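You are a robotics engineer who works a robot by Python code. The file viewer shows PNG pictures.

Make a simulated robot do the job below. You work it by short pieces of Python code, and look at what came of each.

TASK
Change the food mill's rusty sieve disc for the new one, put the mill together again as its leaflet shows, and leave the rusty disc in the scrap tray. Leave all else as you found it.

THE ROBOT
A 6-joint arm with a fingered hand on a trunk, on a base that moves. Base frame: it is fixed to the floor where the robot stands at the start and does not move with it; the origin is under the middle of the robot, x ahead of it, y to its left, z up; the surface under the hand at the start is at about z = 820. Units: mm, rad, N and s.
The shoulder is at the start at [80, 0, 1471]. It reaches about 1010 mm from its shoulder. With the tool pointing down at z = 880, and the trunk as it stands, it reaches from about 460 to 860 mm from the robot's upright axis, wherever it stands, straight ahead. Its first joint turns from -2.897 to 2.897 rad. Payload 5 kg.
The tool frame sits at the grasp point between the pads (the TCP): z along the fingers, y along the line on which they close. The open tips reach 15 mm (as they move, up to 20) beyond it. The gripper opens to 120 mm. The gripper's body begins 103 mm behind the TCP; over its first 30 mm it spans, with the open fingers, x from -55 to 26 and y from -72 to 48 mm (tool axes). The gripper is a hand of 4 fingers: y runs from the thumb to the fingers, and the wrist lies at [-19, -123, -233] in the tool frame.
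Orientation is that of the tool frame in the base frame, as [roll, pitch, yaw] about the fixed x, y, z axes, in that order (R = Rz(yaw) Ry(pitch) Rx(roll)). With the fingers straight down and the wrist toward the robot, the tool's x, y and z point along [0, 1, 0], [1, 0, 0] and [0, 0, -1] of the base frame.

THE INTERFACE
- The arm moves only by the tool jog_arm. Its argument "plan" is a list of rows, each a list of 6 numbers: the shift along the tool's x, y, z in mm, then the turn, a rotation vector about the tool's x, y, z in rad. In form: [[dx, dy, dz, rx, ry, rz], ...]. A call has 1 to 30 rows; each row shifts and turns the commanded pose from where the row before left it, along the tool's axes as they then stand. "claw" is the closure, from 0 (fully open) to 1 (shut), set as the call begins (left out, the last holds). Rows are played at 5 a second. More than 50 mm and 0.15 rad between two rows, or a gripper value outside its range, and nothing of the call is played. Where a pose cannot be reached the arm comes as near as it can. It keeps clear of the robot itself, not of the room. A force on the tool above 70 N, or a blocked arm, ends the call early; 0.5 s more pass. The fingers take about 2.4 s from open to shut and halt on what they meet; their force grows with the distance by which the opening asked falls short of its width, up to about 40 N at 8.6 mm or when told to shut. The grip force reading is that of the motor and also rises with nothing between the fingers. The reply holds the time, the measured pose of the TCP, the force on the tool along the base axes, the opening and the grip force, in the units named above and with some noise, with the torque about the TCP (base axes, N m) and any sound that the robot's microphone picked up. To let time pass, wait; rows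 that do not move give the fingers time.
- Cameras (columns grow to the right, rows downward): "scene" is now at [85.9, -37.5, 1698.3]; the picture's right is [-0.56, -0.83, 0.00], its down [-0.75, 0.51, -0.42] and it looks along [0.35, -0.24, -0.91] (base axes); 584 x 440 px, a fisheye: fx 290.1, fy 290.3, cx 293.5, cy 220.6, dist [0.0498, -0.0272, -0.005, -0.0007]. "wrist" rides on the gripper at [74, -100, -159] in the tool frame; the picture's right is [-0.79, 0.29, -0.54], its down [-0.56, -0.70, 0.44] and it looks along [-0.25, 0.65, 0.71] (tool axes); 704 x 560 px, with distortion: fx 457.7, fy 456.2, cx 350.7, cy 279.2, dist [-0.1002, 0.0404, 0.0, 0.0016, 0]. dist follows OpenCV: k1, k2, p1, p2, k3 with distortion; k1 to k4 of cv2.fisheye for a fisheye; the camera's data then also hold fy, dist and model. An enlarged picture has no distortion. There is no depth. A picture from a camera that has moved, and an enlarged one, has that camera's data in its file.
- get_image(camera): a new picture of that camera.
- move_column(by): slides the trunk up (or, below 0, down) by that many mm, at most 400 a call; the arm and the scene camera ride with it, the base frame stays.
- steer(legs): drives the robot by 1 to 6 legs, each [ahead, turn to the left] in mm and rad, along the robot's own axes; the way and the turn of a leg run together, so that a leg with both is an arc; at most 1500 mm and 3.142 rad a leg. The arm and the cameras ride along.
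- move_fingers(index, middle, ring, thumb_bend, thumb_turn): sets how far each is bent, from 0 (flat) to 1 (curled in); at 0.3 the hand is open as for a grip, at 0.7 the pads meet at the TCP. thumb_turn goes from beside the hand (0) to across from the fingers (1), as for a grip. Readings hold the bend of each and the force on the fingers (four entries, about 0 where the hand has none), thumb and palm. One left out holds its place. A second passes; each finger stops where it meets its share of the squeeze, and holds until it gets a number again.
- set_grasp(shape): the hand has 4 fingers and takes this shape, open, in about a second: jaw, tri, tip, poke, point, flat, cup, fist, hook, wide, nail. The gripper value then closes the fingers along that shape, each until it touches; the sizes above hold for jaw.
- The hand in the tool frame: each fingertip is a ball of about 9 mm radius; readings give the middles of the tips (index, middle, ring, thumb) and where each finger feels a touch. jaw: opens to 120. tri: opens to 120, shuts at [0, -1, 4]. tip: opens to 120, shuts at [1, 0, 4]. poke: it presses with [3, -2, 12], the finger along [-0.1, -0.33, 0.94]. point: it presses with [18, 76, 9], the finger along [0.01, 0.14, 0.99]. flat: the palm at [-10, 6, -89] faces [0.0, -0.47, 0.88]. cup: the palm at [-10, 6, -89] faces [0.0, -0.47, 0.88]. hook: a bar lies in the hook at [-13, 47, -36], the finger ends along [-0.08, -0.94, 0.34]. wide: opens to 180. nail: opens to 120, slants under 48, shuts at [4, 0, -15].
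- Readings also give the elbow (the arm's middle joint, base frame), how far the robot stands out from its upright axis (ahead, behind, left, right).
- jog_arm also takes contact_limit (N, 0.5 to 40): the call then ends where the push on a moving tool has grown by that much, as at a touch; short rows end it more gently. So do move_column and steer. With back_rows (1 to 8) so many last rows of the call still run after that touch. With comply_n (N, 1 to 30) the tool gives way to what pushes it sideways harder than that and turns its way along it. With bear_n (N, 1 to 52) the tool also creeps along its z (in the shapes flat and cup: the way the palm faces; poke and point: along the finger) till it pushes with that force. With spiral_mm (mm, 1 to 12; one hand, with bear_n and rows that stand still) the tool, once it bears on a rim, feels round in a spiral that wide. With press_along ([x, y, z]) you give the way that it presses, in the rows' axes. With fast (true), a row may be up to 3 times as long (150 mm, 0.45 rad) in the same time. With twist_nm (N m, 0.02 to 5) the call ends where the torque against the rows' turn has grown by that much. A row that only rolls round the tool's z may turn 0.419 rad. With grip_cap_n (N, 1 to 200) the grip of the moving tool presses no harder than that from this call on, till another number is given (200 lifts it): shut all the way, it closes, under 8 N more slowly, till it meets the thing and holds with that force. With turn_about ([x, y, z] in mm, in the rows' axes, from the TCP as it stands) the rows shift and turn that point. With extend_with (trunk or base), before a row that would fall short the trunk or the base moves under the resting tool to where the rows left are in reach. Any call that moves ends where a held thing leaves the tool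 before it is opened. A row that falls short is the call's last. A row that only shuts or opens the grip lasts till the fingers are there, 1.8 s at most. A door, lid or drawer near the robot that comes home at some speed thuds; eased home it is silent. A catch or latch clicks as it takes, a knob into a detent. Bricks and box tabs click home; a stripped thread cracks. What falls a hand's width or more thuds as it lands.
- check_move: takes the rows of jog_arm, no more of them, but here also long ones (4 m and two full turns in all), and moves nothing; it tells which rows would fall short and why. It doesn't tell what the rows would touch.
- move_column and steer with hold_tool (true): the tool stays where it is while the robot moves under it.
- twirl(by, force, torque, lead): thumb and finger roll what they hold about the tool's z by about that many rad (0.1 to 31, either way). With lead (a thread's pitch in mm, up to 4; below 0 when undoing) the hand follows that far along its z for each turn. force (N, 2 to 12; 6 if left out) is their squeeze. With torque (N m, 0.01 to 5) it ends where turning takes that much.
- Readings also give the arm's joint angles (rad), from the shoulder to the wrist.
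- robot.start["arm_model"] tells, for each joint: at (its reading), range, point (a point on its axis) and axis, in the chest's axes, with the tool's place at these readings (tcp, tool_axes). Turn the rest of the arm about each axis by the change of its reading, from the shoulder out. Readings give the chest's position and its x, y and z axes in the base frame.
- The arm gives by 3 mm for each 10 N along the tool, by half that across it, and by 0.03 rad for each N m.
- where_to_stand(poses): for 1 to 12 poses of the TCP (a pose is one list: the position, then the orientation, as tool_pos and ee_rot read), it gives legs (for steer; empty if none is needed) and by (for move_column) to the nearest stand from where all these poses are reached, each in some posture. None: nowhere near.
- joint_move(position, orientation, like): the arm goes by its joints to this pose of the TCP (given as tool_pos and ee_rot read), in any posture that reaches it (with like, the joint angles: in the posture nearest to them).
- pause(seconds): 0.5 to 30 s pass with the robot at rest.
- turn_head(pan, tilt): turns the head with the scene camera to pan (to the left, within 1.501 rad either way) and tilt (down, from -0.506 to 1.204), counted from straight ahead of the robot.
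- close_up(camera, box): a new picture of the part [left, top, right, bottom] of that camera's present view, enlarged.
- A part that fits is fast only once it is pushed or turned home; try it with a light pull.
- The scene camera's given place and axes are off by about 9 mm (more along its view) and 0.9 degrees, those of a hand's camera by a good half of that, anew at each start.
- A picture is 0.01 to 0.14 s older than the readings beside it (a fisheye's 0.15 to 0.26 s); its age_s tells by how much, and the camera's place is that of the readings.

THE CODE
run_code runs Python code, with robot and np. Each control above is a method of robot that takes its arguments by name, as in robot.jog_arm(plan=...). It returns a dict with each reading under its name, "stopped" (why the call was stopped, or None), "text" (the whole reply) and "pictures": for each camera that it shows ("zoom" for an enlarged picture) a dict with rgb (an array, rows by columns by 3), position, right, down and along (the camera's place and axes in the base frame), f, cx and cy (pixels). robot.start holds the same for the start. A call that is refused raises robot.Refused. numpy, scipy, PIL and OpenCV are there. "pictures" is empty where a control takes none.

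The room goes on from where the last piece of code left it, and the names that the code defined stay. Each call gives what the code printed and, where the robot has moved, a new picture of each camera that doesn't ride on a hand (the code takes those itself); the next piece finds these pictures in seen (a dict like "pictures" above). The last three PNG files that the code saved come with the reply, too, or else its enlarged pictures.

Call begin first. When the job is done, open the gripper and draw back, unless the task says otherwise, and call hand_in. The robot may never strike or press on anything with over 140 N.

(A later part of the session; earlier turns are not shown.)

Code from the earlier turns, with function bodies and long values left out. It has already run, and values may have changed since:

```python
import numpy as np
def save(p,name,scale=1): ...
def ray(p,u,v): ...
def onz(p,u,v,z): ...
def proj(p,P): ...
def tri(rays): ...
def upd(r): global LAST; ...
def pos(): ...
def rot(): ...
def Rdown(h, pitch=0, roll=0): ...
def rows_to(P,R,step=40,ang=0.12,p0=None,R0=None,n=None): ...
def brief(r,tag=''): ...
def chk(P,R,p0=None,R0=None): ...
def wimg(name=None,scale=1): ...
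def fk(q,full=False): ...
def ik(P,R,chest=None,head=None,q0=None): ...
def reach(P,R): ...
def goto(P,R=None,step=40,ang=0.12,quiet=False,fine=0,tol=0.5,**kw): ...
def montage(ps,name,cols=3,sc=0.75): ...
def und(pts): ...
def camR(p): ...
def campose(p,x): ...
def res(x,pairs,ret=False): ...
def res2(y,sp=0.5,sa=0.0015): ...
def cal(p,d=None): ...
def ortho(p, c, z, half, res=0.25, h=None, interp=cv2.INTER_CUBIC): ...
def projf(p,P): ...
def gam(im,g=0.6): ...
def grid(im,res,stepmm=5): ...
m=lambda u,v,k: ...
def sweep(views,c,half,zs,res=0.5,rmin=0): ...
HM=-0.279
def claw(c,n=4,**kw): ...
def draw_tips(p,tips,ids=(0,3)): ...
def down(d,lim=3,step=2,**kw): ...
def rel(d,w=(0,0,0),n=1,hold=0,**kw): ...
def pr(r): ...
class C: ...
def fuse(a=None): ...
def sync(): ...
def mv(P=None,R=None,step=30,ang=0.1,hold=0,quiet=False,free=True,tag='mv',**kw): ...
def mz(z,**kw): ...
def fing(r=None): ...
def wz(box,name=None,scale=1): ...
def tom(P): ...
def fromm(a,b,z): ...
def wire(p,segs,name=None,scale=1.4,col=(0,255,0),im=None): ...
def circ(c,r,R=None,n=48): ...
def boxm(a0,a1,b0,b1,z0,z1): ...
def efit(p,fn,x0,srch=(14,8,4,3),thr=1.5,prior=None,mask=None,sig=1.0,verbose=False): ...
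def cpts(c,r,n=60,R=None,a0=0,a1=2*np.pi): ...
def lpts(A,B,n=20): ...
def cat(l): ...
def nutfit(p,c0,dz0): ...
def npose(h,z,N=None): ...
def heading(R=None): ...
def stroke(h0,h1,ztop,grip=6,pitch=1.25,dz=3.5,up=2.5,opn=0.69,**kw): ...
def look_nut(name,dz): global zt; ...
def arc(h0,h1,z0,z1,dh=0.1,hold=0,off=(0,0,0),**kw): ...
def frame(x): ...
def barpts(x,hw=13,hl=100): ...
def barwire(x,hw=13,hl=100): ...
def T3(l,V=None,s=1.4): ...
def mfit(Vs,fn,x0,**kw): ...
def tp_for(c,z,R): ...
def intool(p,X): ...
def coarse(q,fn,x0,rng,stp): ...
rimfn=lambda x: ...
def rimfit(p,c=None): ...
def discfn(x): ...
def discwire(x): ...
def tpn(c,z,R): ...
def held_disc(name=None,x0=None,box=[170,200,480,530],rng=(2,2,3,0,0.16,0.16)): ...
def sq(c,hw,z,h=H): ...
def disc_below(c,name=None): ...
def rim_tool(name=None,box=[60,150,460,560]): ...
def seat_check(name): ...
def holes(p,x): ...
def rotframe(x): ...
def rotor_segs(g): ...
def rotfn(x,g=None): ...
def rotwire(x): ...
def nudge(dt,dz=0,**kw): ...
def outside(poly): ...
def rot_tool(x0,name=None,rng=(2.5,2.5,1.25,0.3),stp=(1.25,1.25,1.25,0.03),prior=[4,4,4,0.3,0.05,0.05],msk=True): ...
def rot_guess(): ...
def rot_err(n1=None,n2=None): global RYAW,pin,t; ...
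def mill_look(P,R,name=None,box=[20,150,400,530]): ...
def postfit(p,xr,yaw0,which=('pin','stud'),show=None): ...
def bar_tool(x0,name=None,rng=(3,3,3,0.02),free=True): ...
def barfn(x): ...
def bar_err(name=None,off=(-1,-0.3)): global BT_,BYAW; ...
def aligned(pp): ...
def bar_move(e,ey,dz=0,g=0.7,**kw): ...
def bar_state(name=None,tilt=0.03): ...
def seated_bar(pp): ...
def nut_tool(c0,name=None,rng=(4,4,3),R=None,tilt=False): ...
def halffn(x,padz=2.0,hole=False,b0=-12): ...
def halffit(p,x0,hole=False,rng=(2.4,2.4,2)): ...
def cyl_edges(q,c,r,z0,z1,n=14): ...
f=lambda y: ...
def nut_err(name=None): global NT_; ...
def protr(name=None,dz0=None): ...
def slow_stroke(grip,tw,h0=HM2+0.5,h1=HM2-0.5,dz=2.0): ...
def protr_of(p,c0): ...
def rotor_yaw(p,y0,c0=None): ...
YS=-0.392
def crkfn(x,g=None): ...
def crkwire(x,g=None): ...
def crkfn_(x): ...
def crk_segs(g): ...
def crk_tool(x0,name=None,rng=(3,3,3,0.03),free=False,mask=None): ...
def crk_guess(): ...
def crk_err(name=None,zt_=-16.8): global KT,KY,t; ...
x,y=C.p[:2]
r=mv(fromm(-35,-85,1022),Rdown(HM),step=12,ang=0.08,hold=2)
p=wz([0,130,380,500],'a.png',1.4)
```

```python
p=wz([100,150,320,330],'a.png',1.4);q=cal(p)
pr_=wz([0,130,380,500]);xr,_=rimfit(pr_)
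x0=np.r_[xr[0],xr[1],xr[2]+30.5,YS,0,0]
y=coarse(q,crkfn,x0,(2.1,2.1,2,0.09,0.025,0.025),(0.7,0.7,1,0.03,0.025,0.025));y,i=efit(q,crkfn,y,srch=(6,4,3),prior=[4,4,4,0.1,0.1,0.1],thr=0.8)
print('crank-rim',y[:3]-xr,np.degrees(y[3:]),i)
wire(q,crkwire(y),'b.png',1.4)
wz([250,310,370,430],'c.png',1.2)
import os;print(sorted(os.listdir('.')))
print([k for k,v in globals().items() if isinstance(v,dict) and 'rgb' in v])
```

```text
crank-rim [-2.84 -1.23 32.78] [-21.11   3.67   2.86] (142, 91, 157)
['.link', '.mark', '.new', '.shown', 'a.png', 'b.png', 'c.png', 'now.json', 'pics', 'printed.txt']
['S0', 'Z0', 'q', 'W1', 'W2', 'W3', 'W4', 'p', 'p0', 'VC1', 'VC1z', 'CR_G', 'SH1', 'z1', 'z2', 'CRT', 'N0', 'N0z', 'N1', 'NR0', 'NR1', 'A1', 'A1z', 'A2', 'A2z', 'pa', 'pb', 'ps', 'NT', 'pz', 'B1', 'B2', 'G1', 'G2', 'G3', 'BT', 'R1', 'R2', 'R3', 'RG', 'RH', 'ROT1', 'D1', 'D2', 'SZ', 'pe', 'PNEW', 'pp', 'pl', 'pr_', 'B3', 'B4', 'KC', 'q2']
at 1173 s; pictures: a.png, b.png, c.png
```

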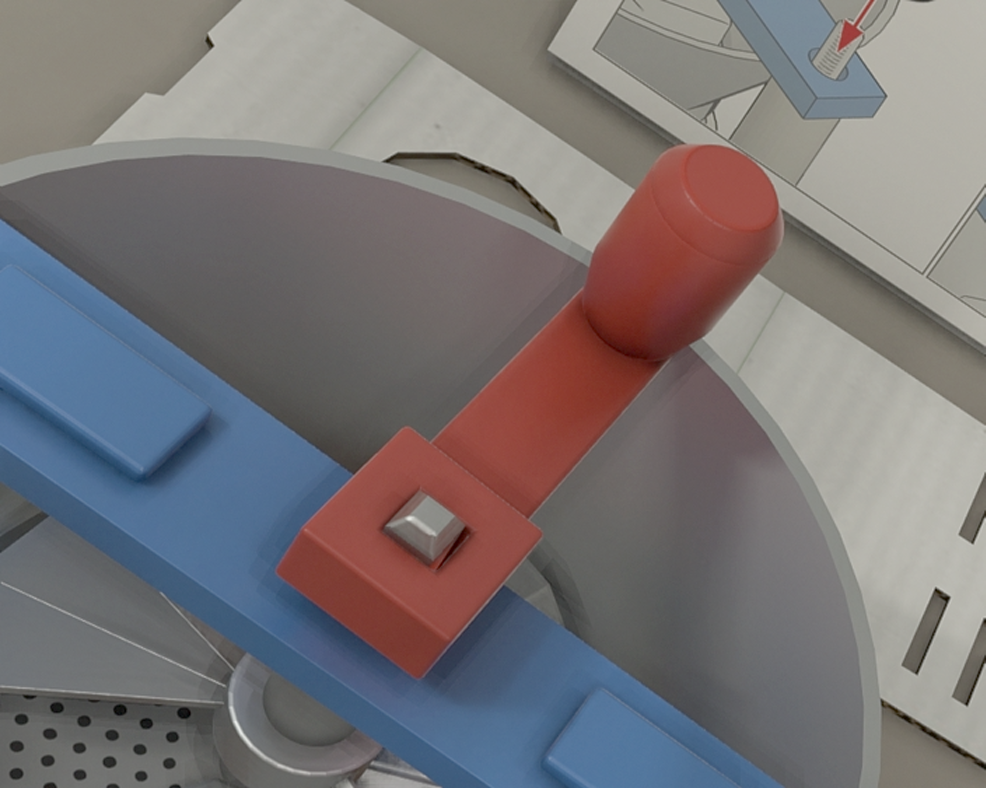

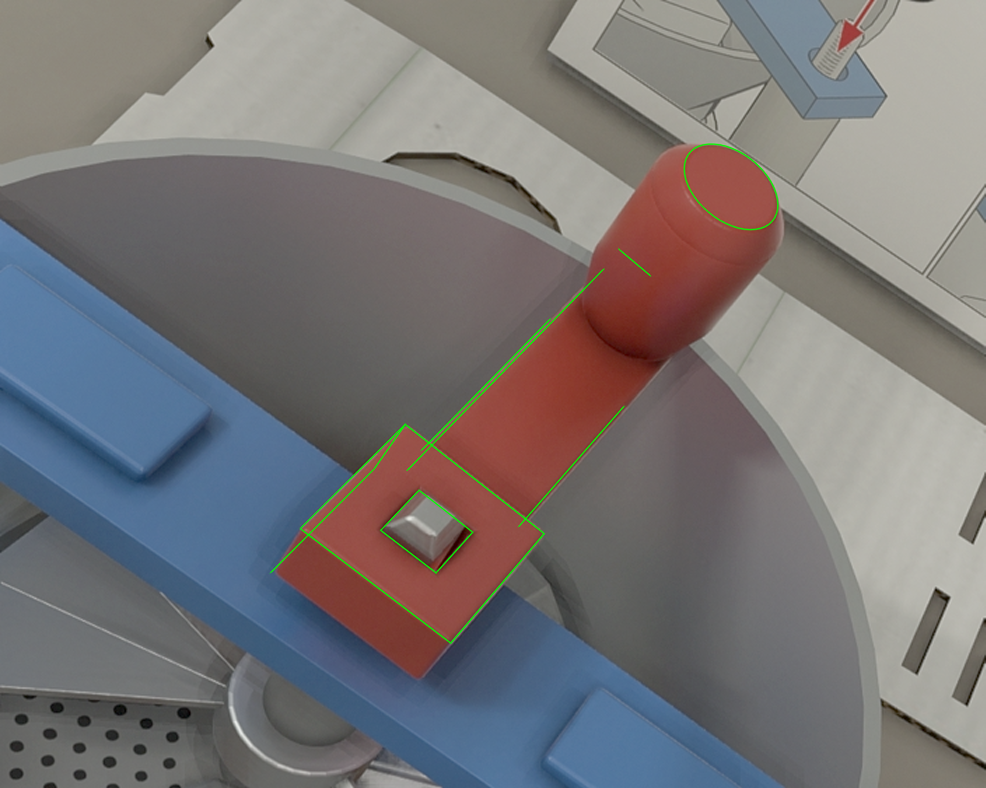

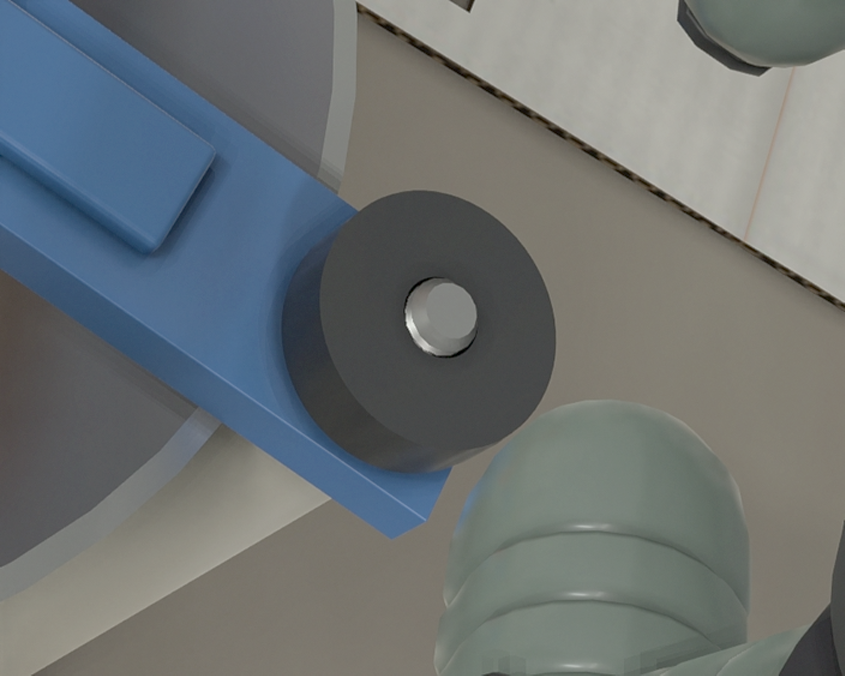

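```python
from PIL import Image
for n,f in (('VC1z','a.png'),('W3','b.png'),('W4','c.png')):
    g=globals()[n];print(n,g['rgb'].shape,g['position'],g['along'])
    im=Image.fromarray(g['rgb']);im.resize((int(im.width*1.3),int(im.height*1.3)),Image.LANCZOS).save(f)
```

```text
VC1z (563, 704, 3) [ 571.1  -75.6 1170.7] [-0.42 -0.55 -0.72]
W3 (560, 704, 3) [ 362.1 -166.  1279.8] [ 0.57 -0.4  -0.71]
W4 (560, 704, 3) [ 398.  -246.3 1280.6] [ 0.57 -0.4  -0.71]
at 1173 s; pictures: a.png, b.png, c.png
```

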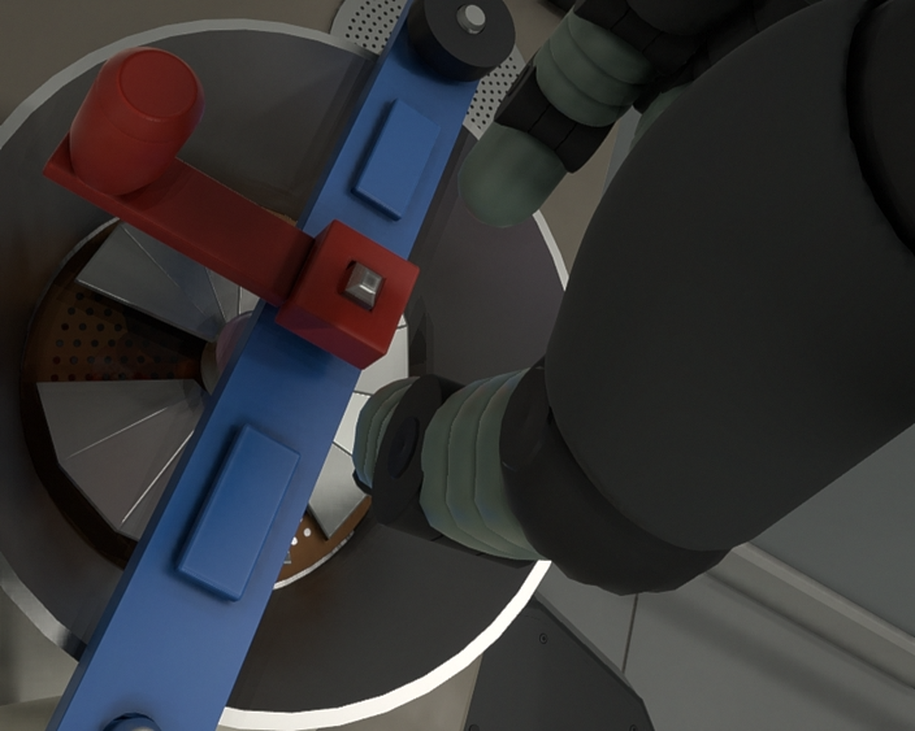

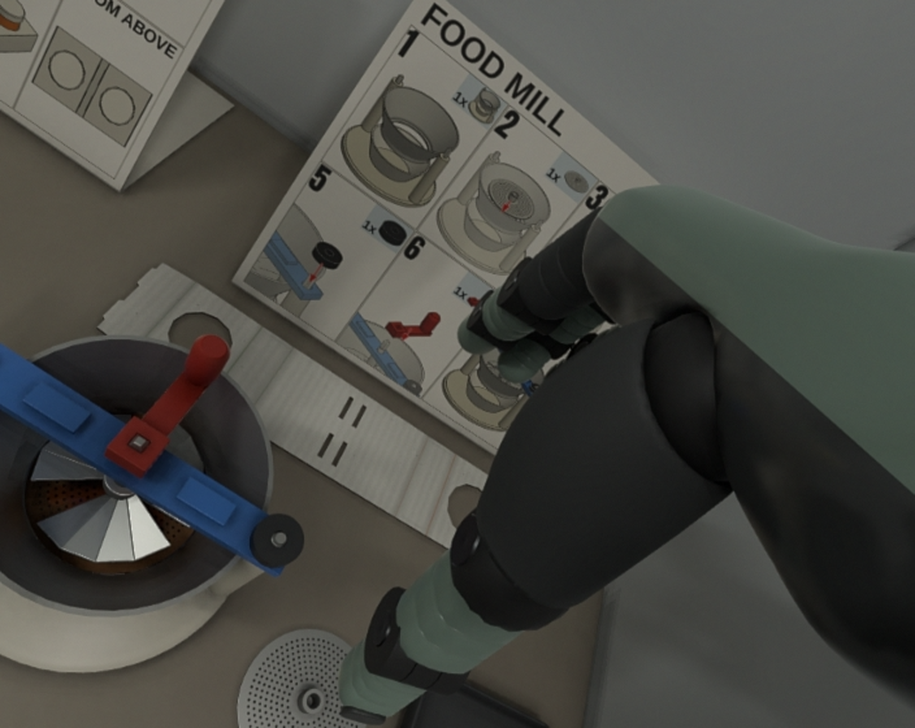

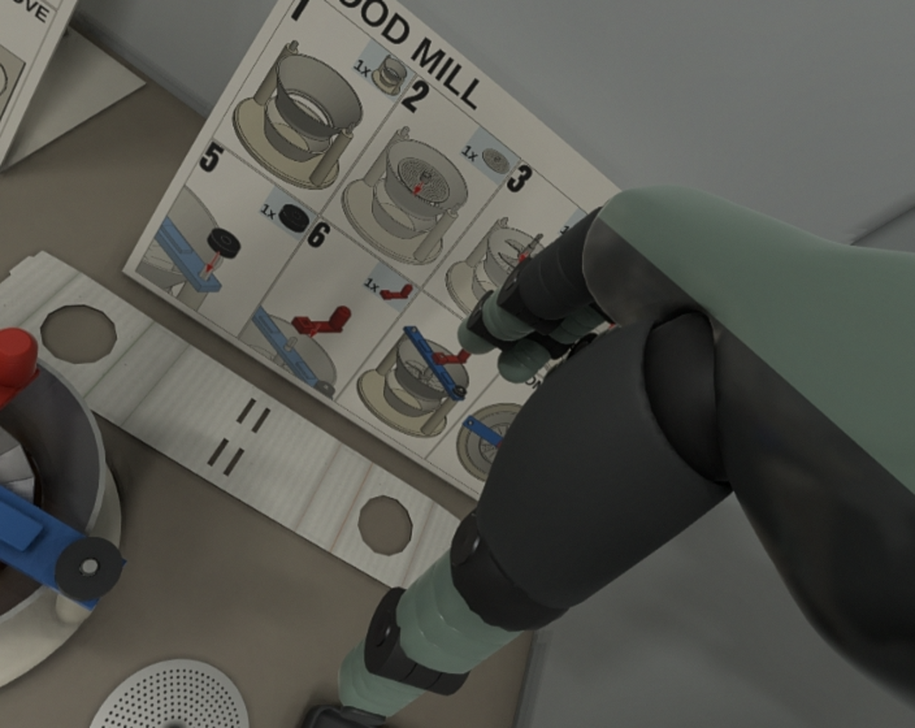

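```python
print(robot.start['tool_pos'],robot.start['ee_rot'])
P=fromm(-35,-140,1090)
ok=reach(P,Rdown(HM))
print(robot.check_move(plan=rows_to(P,Rdown(HM),30,0.1,p0=C.p,R0=C.R))['text'][:400])
if ok:
    r=mv(fromm(-35,-85,1060),Rdown(HM),step=12)
    r=mv(P,Rdown(HM),step=12)
    r=upd(robot.set_grasp(shape='jaw'));r=claw(0.0,6,grip_cap_n=200);brief(r)
wimg('a.png',1.3)
```

```text
[642.0, 315.3, 1075.8] [-3.141, 0.0, 1.571]
[ 402.8  -287.15 1090.  ] err 0.0 [ 0.94  0.02  0.    2.22  0.38 -1.69 -0.51] elbow [ 106.91  -36.84 1144.01]
every row is in reach
fingertips at the last pose, as now bent (base frame): [[430.0, -291.0, 1106.0], [396.0, -296.0, 1147.0], [386.0, -316.0, 1157.0], [377.0, -276.0, 1108.0]]
mv t 1174.6 pos [417.3, -233.4, 1059.7] rot [-3.14, -0.001, 1.292] F [0.4, -0.7, -0.7] M [0.0, 0.01, 0.0] w 36.3 ff 0.1 stopped None
mv t 1176.2 pos [402.2, -286.3, 1088.2] rot [-3.14, -0.003, 1.294] F [0.5, -0.4, -0.1] M [-0.01, 0.0, -0.05] w 36.3 ff 0.1 stopped None
 t 1178.5 pos [403.1, -286.6, 1089.6] rot [-3.139, -0.003, 1.294] F [0.0, 0.1, 0.4] M [-0.05, 0.0, -0.03] w 113.3 ff 0.1 stopped None
at 1179 s; pictures: scene, a.png
```

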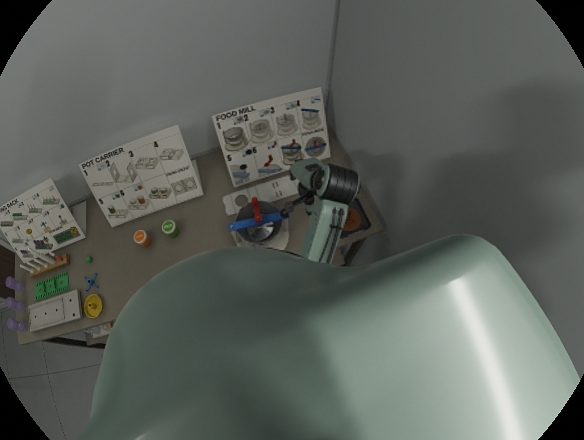

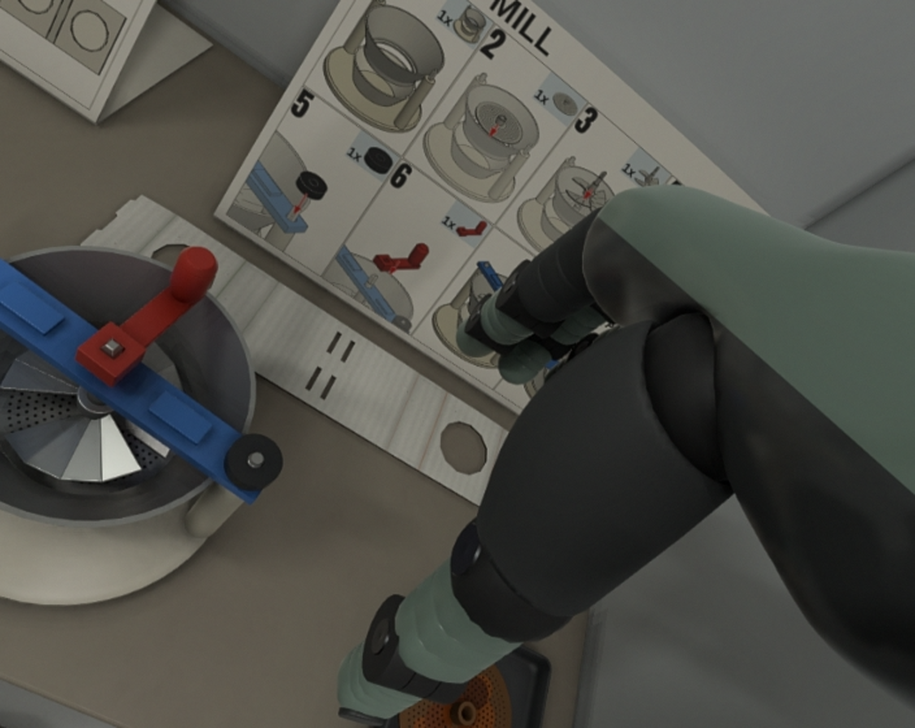

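```python
W=[([440,-200,1115],HM),([490,-50,1120],-0.15),([520,130,1120],0.0)]
ok=all(reach(P,Rdown(h)) for P,h in W)
if ok:
    for P,h in W:
        r=mv(P,Rdown(h),step=25,ang=0.08)
        if r['stopped']: break
r=upd(robot.pause(seconds=2))
z=robot.close_up(camera='scene',box=[200,150,400,280])['pictures']['zoom']
im=Image.fromarray(z['rgb']);im.resize((im.width*2,im.height*2),Image.LANCZOS).save('a.png')
for n,f in (('Z0','b.png'),('S0','c.png')):
    g=globals()[n];im=Image.fromarray(g['rgb']);im.resize((im.width*2,im.height*2),Image.LANCZOS).save(f)
```

```text
[ 440 -200 1115] err 0.0 [ 0.66 -0.03  0.    2.36  0.23 -1.72 -0.28] elbow [ 101.1   -16.48 1142.3 ]
[ 490  -50 1120] err 0.0 [ 0.18 -0.04  0.    2.39  0.02 -1.7  -0.02] elbow [ 100.52   -3.4  1141.94]
[ 520  130 1120] err 0.0 [-0.33  0.06  0.    2.27 -0.2  -1.71  0.24] elbow [ 139.51   21.16 1146.35]
mv t 1182.3 pos [440.9, -200.0, 1116.5] rot [-3.138, 0.005, 1.291] F [-0.1, -0.2, -0.3] M [0.03, -0.01, 0.01] w 113.3 ff 0.0 stopped None
mv t 1184.4 pos [491.3, -50.0, 1119.5] rot [-3.141, 0.001, 1.42] F [-0.6, -0.2, -1.0] M [0.02, 0.0, -0.01] w 113.3 ff 0.0 stopped None
mv t 1186.7 pos [520.7, 130.6, 1118.6] rot [-3.139, -0.003, 1.571] F [-0.3, 0.2, 0.2] M [0.0, 0.0, -0.01] w 113.3 ff 0.0 stopped None
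at 1189 s; pictures: scene, a.png, b.png, c.png
```

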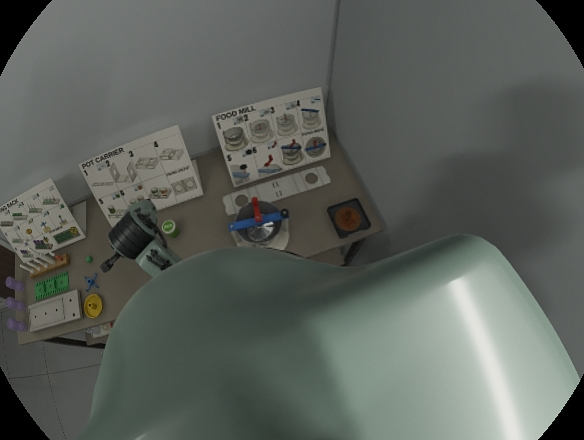

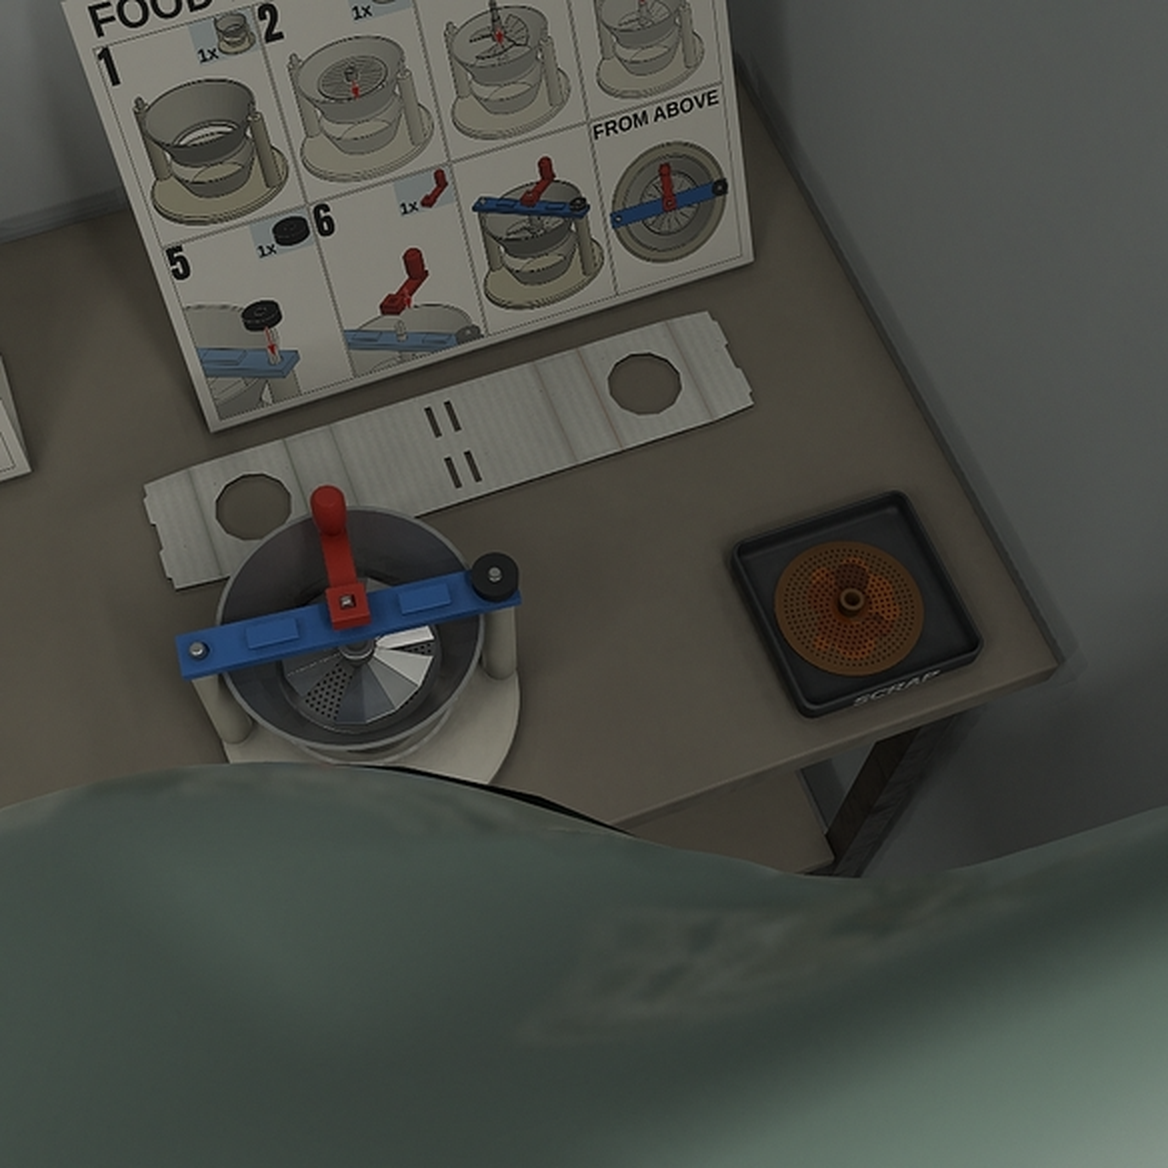

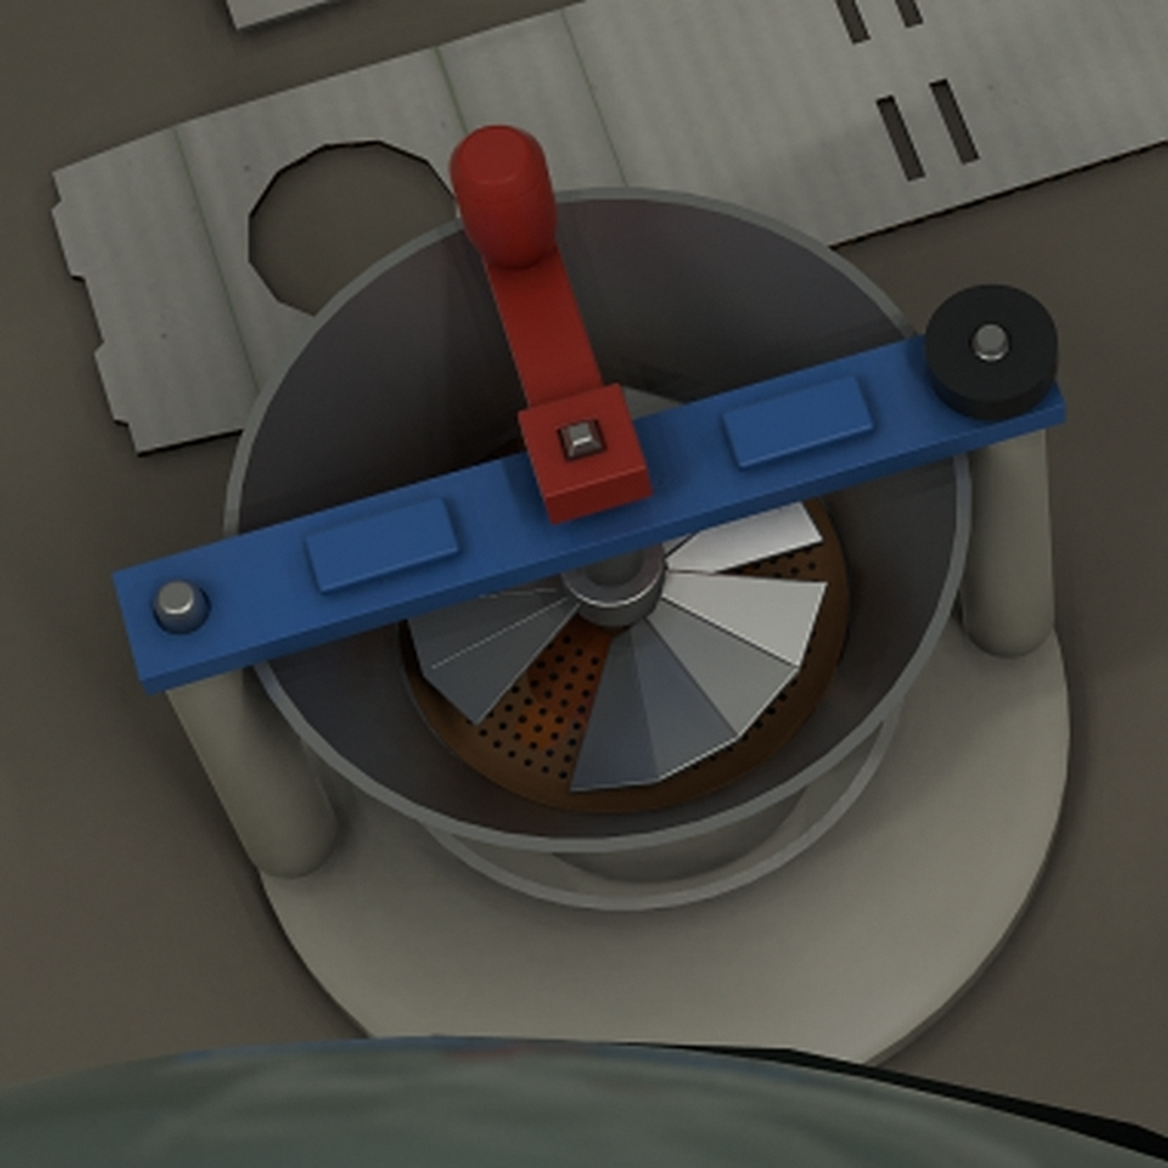

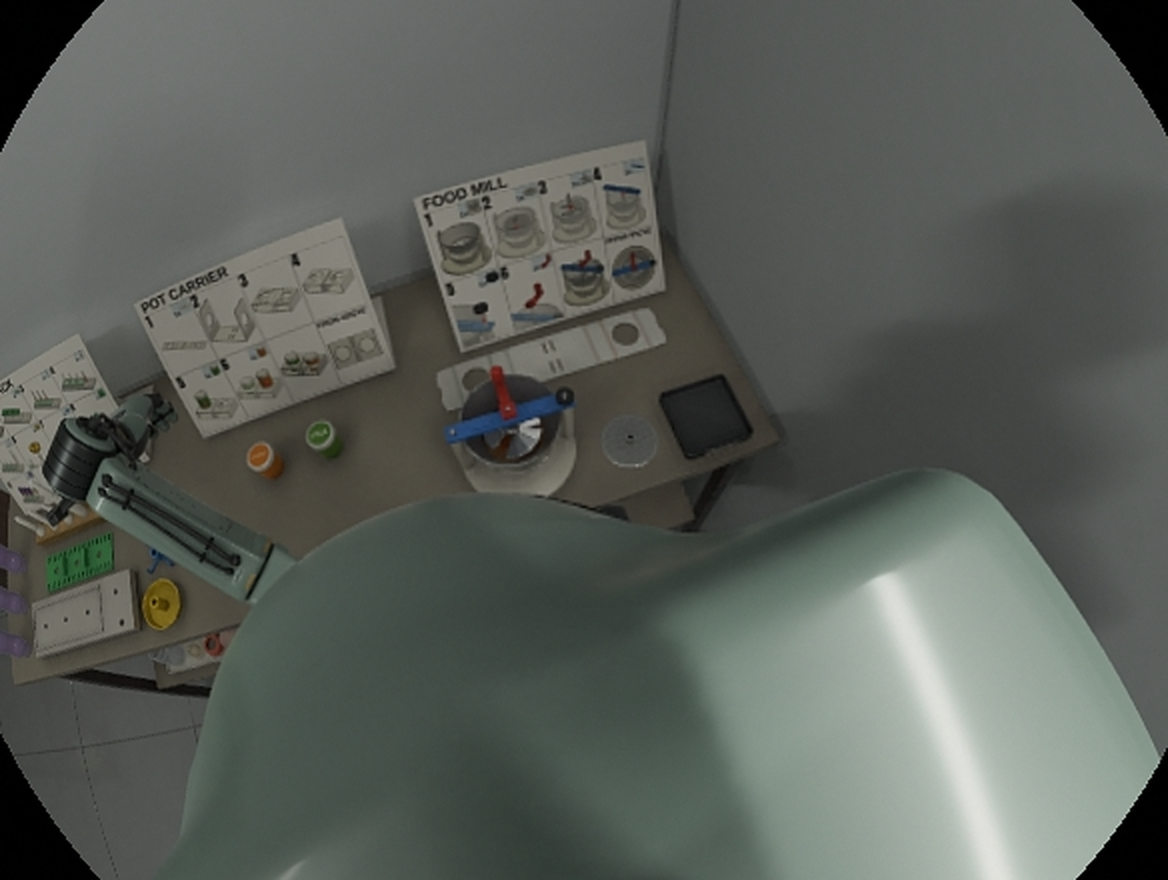

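Request:
hand_in()

```text
Handed in.
```

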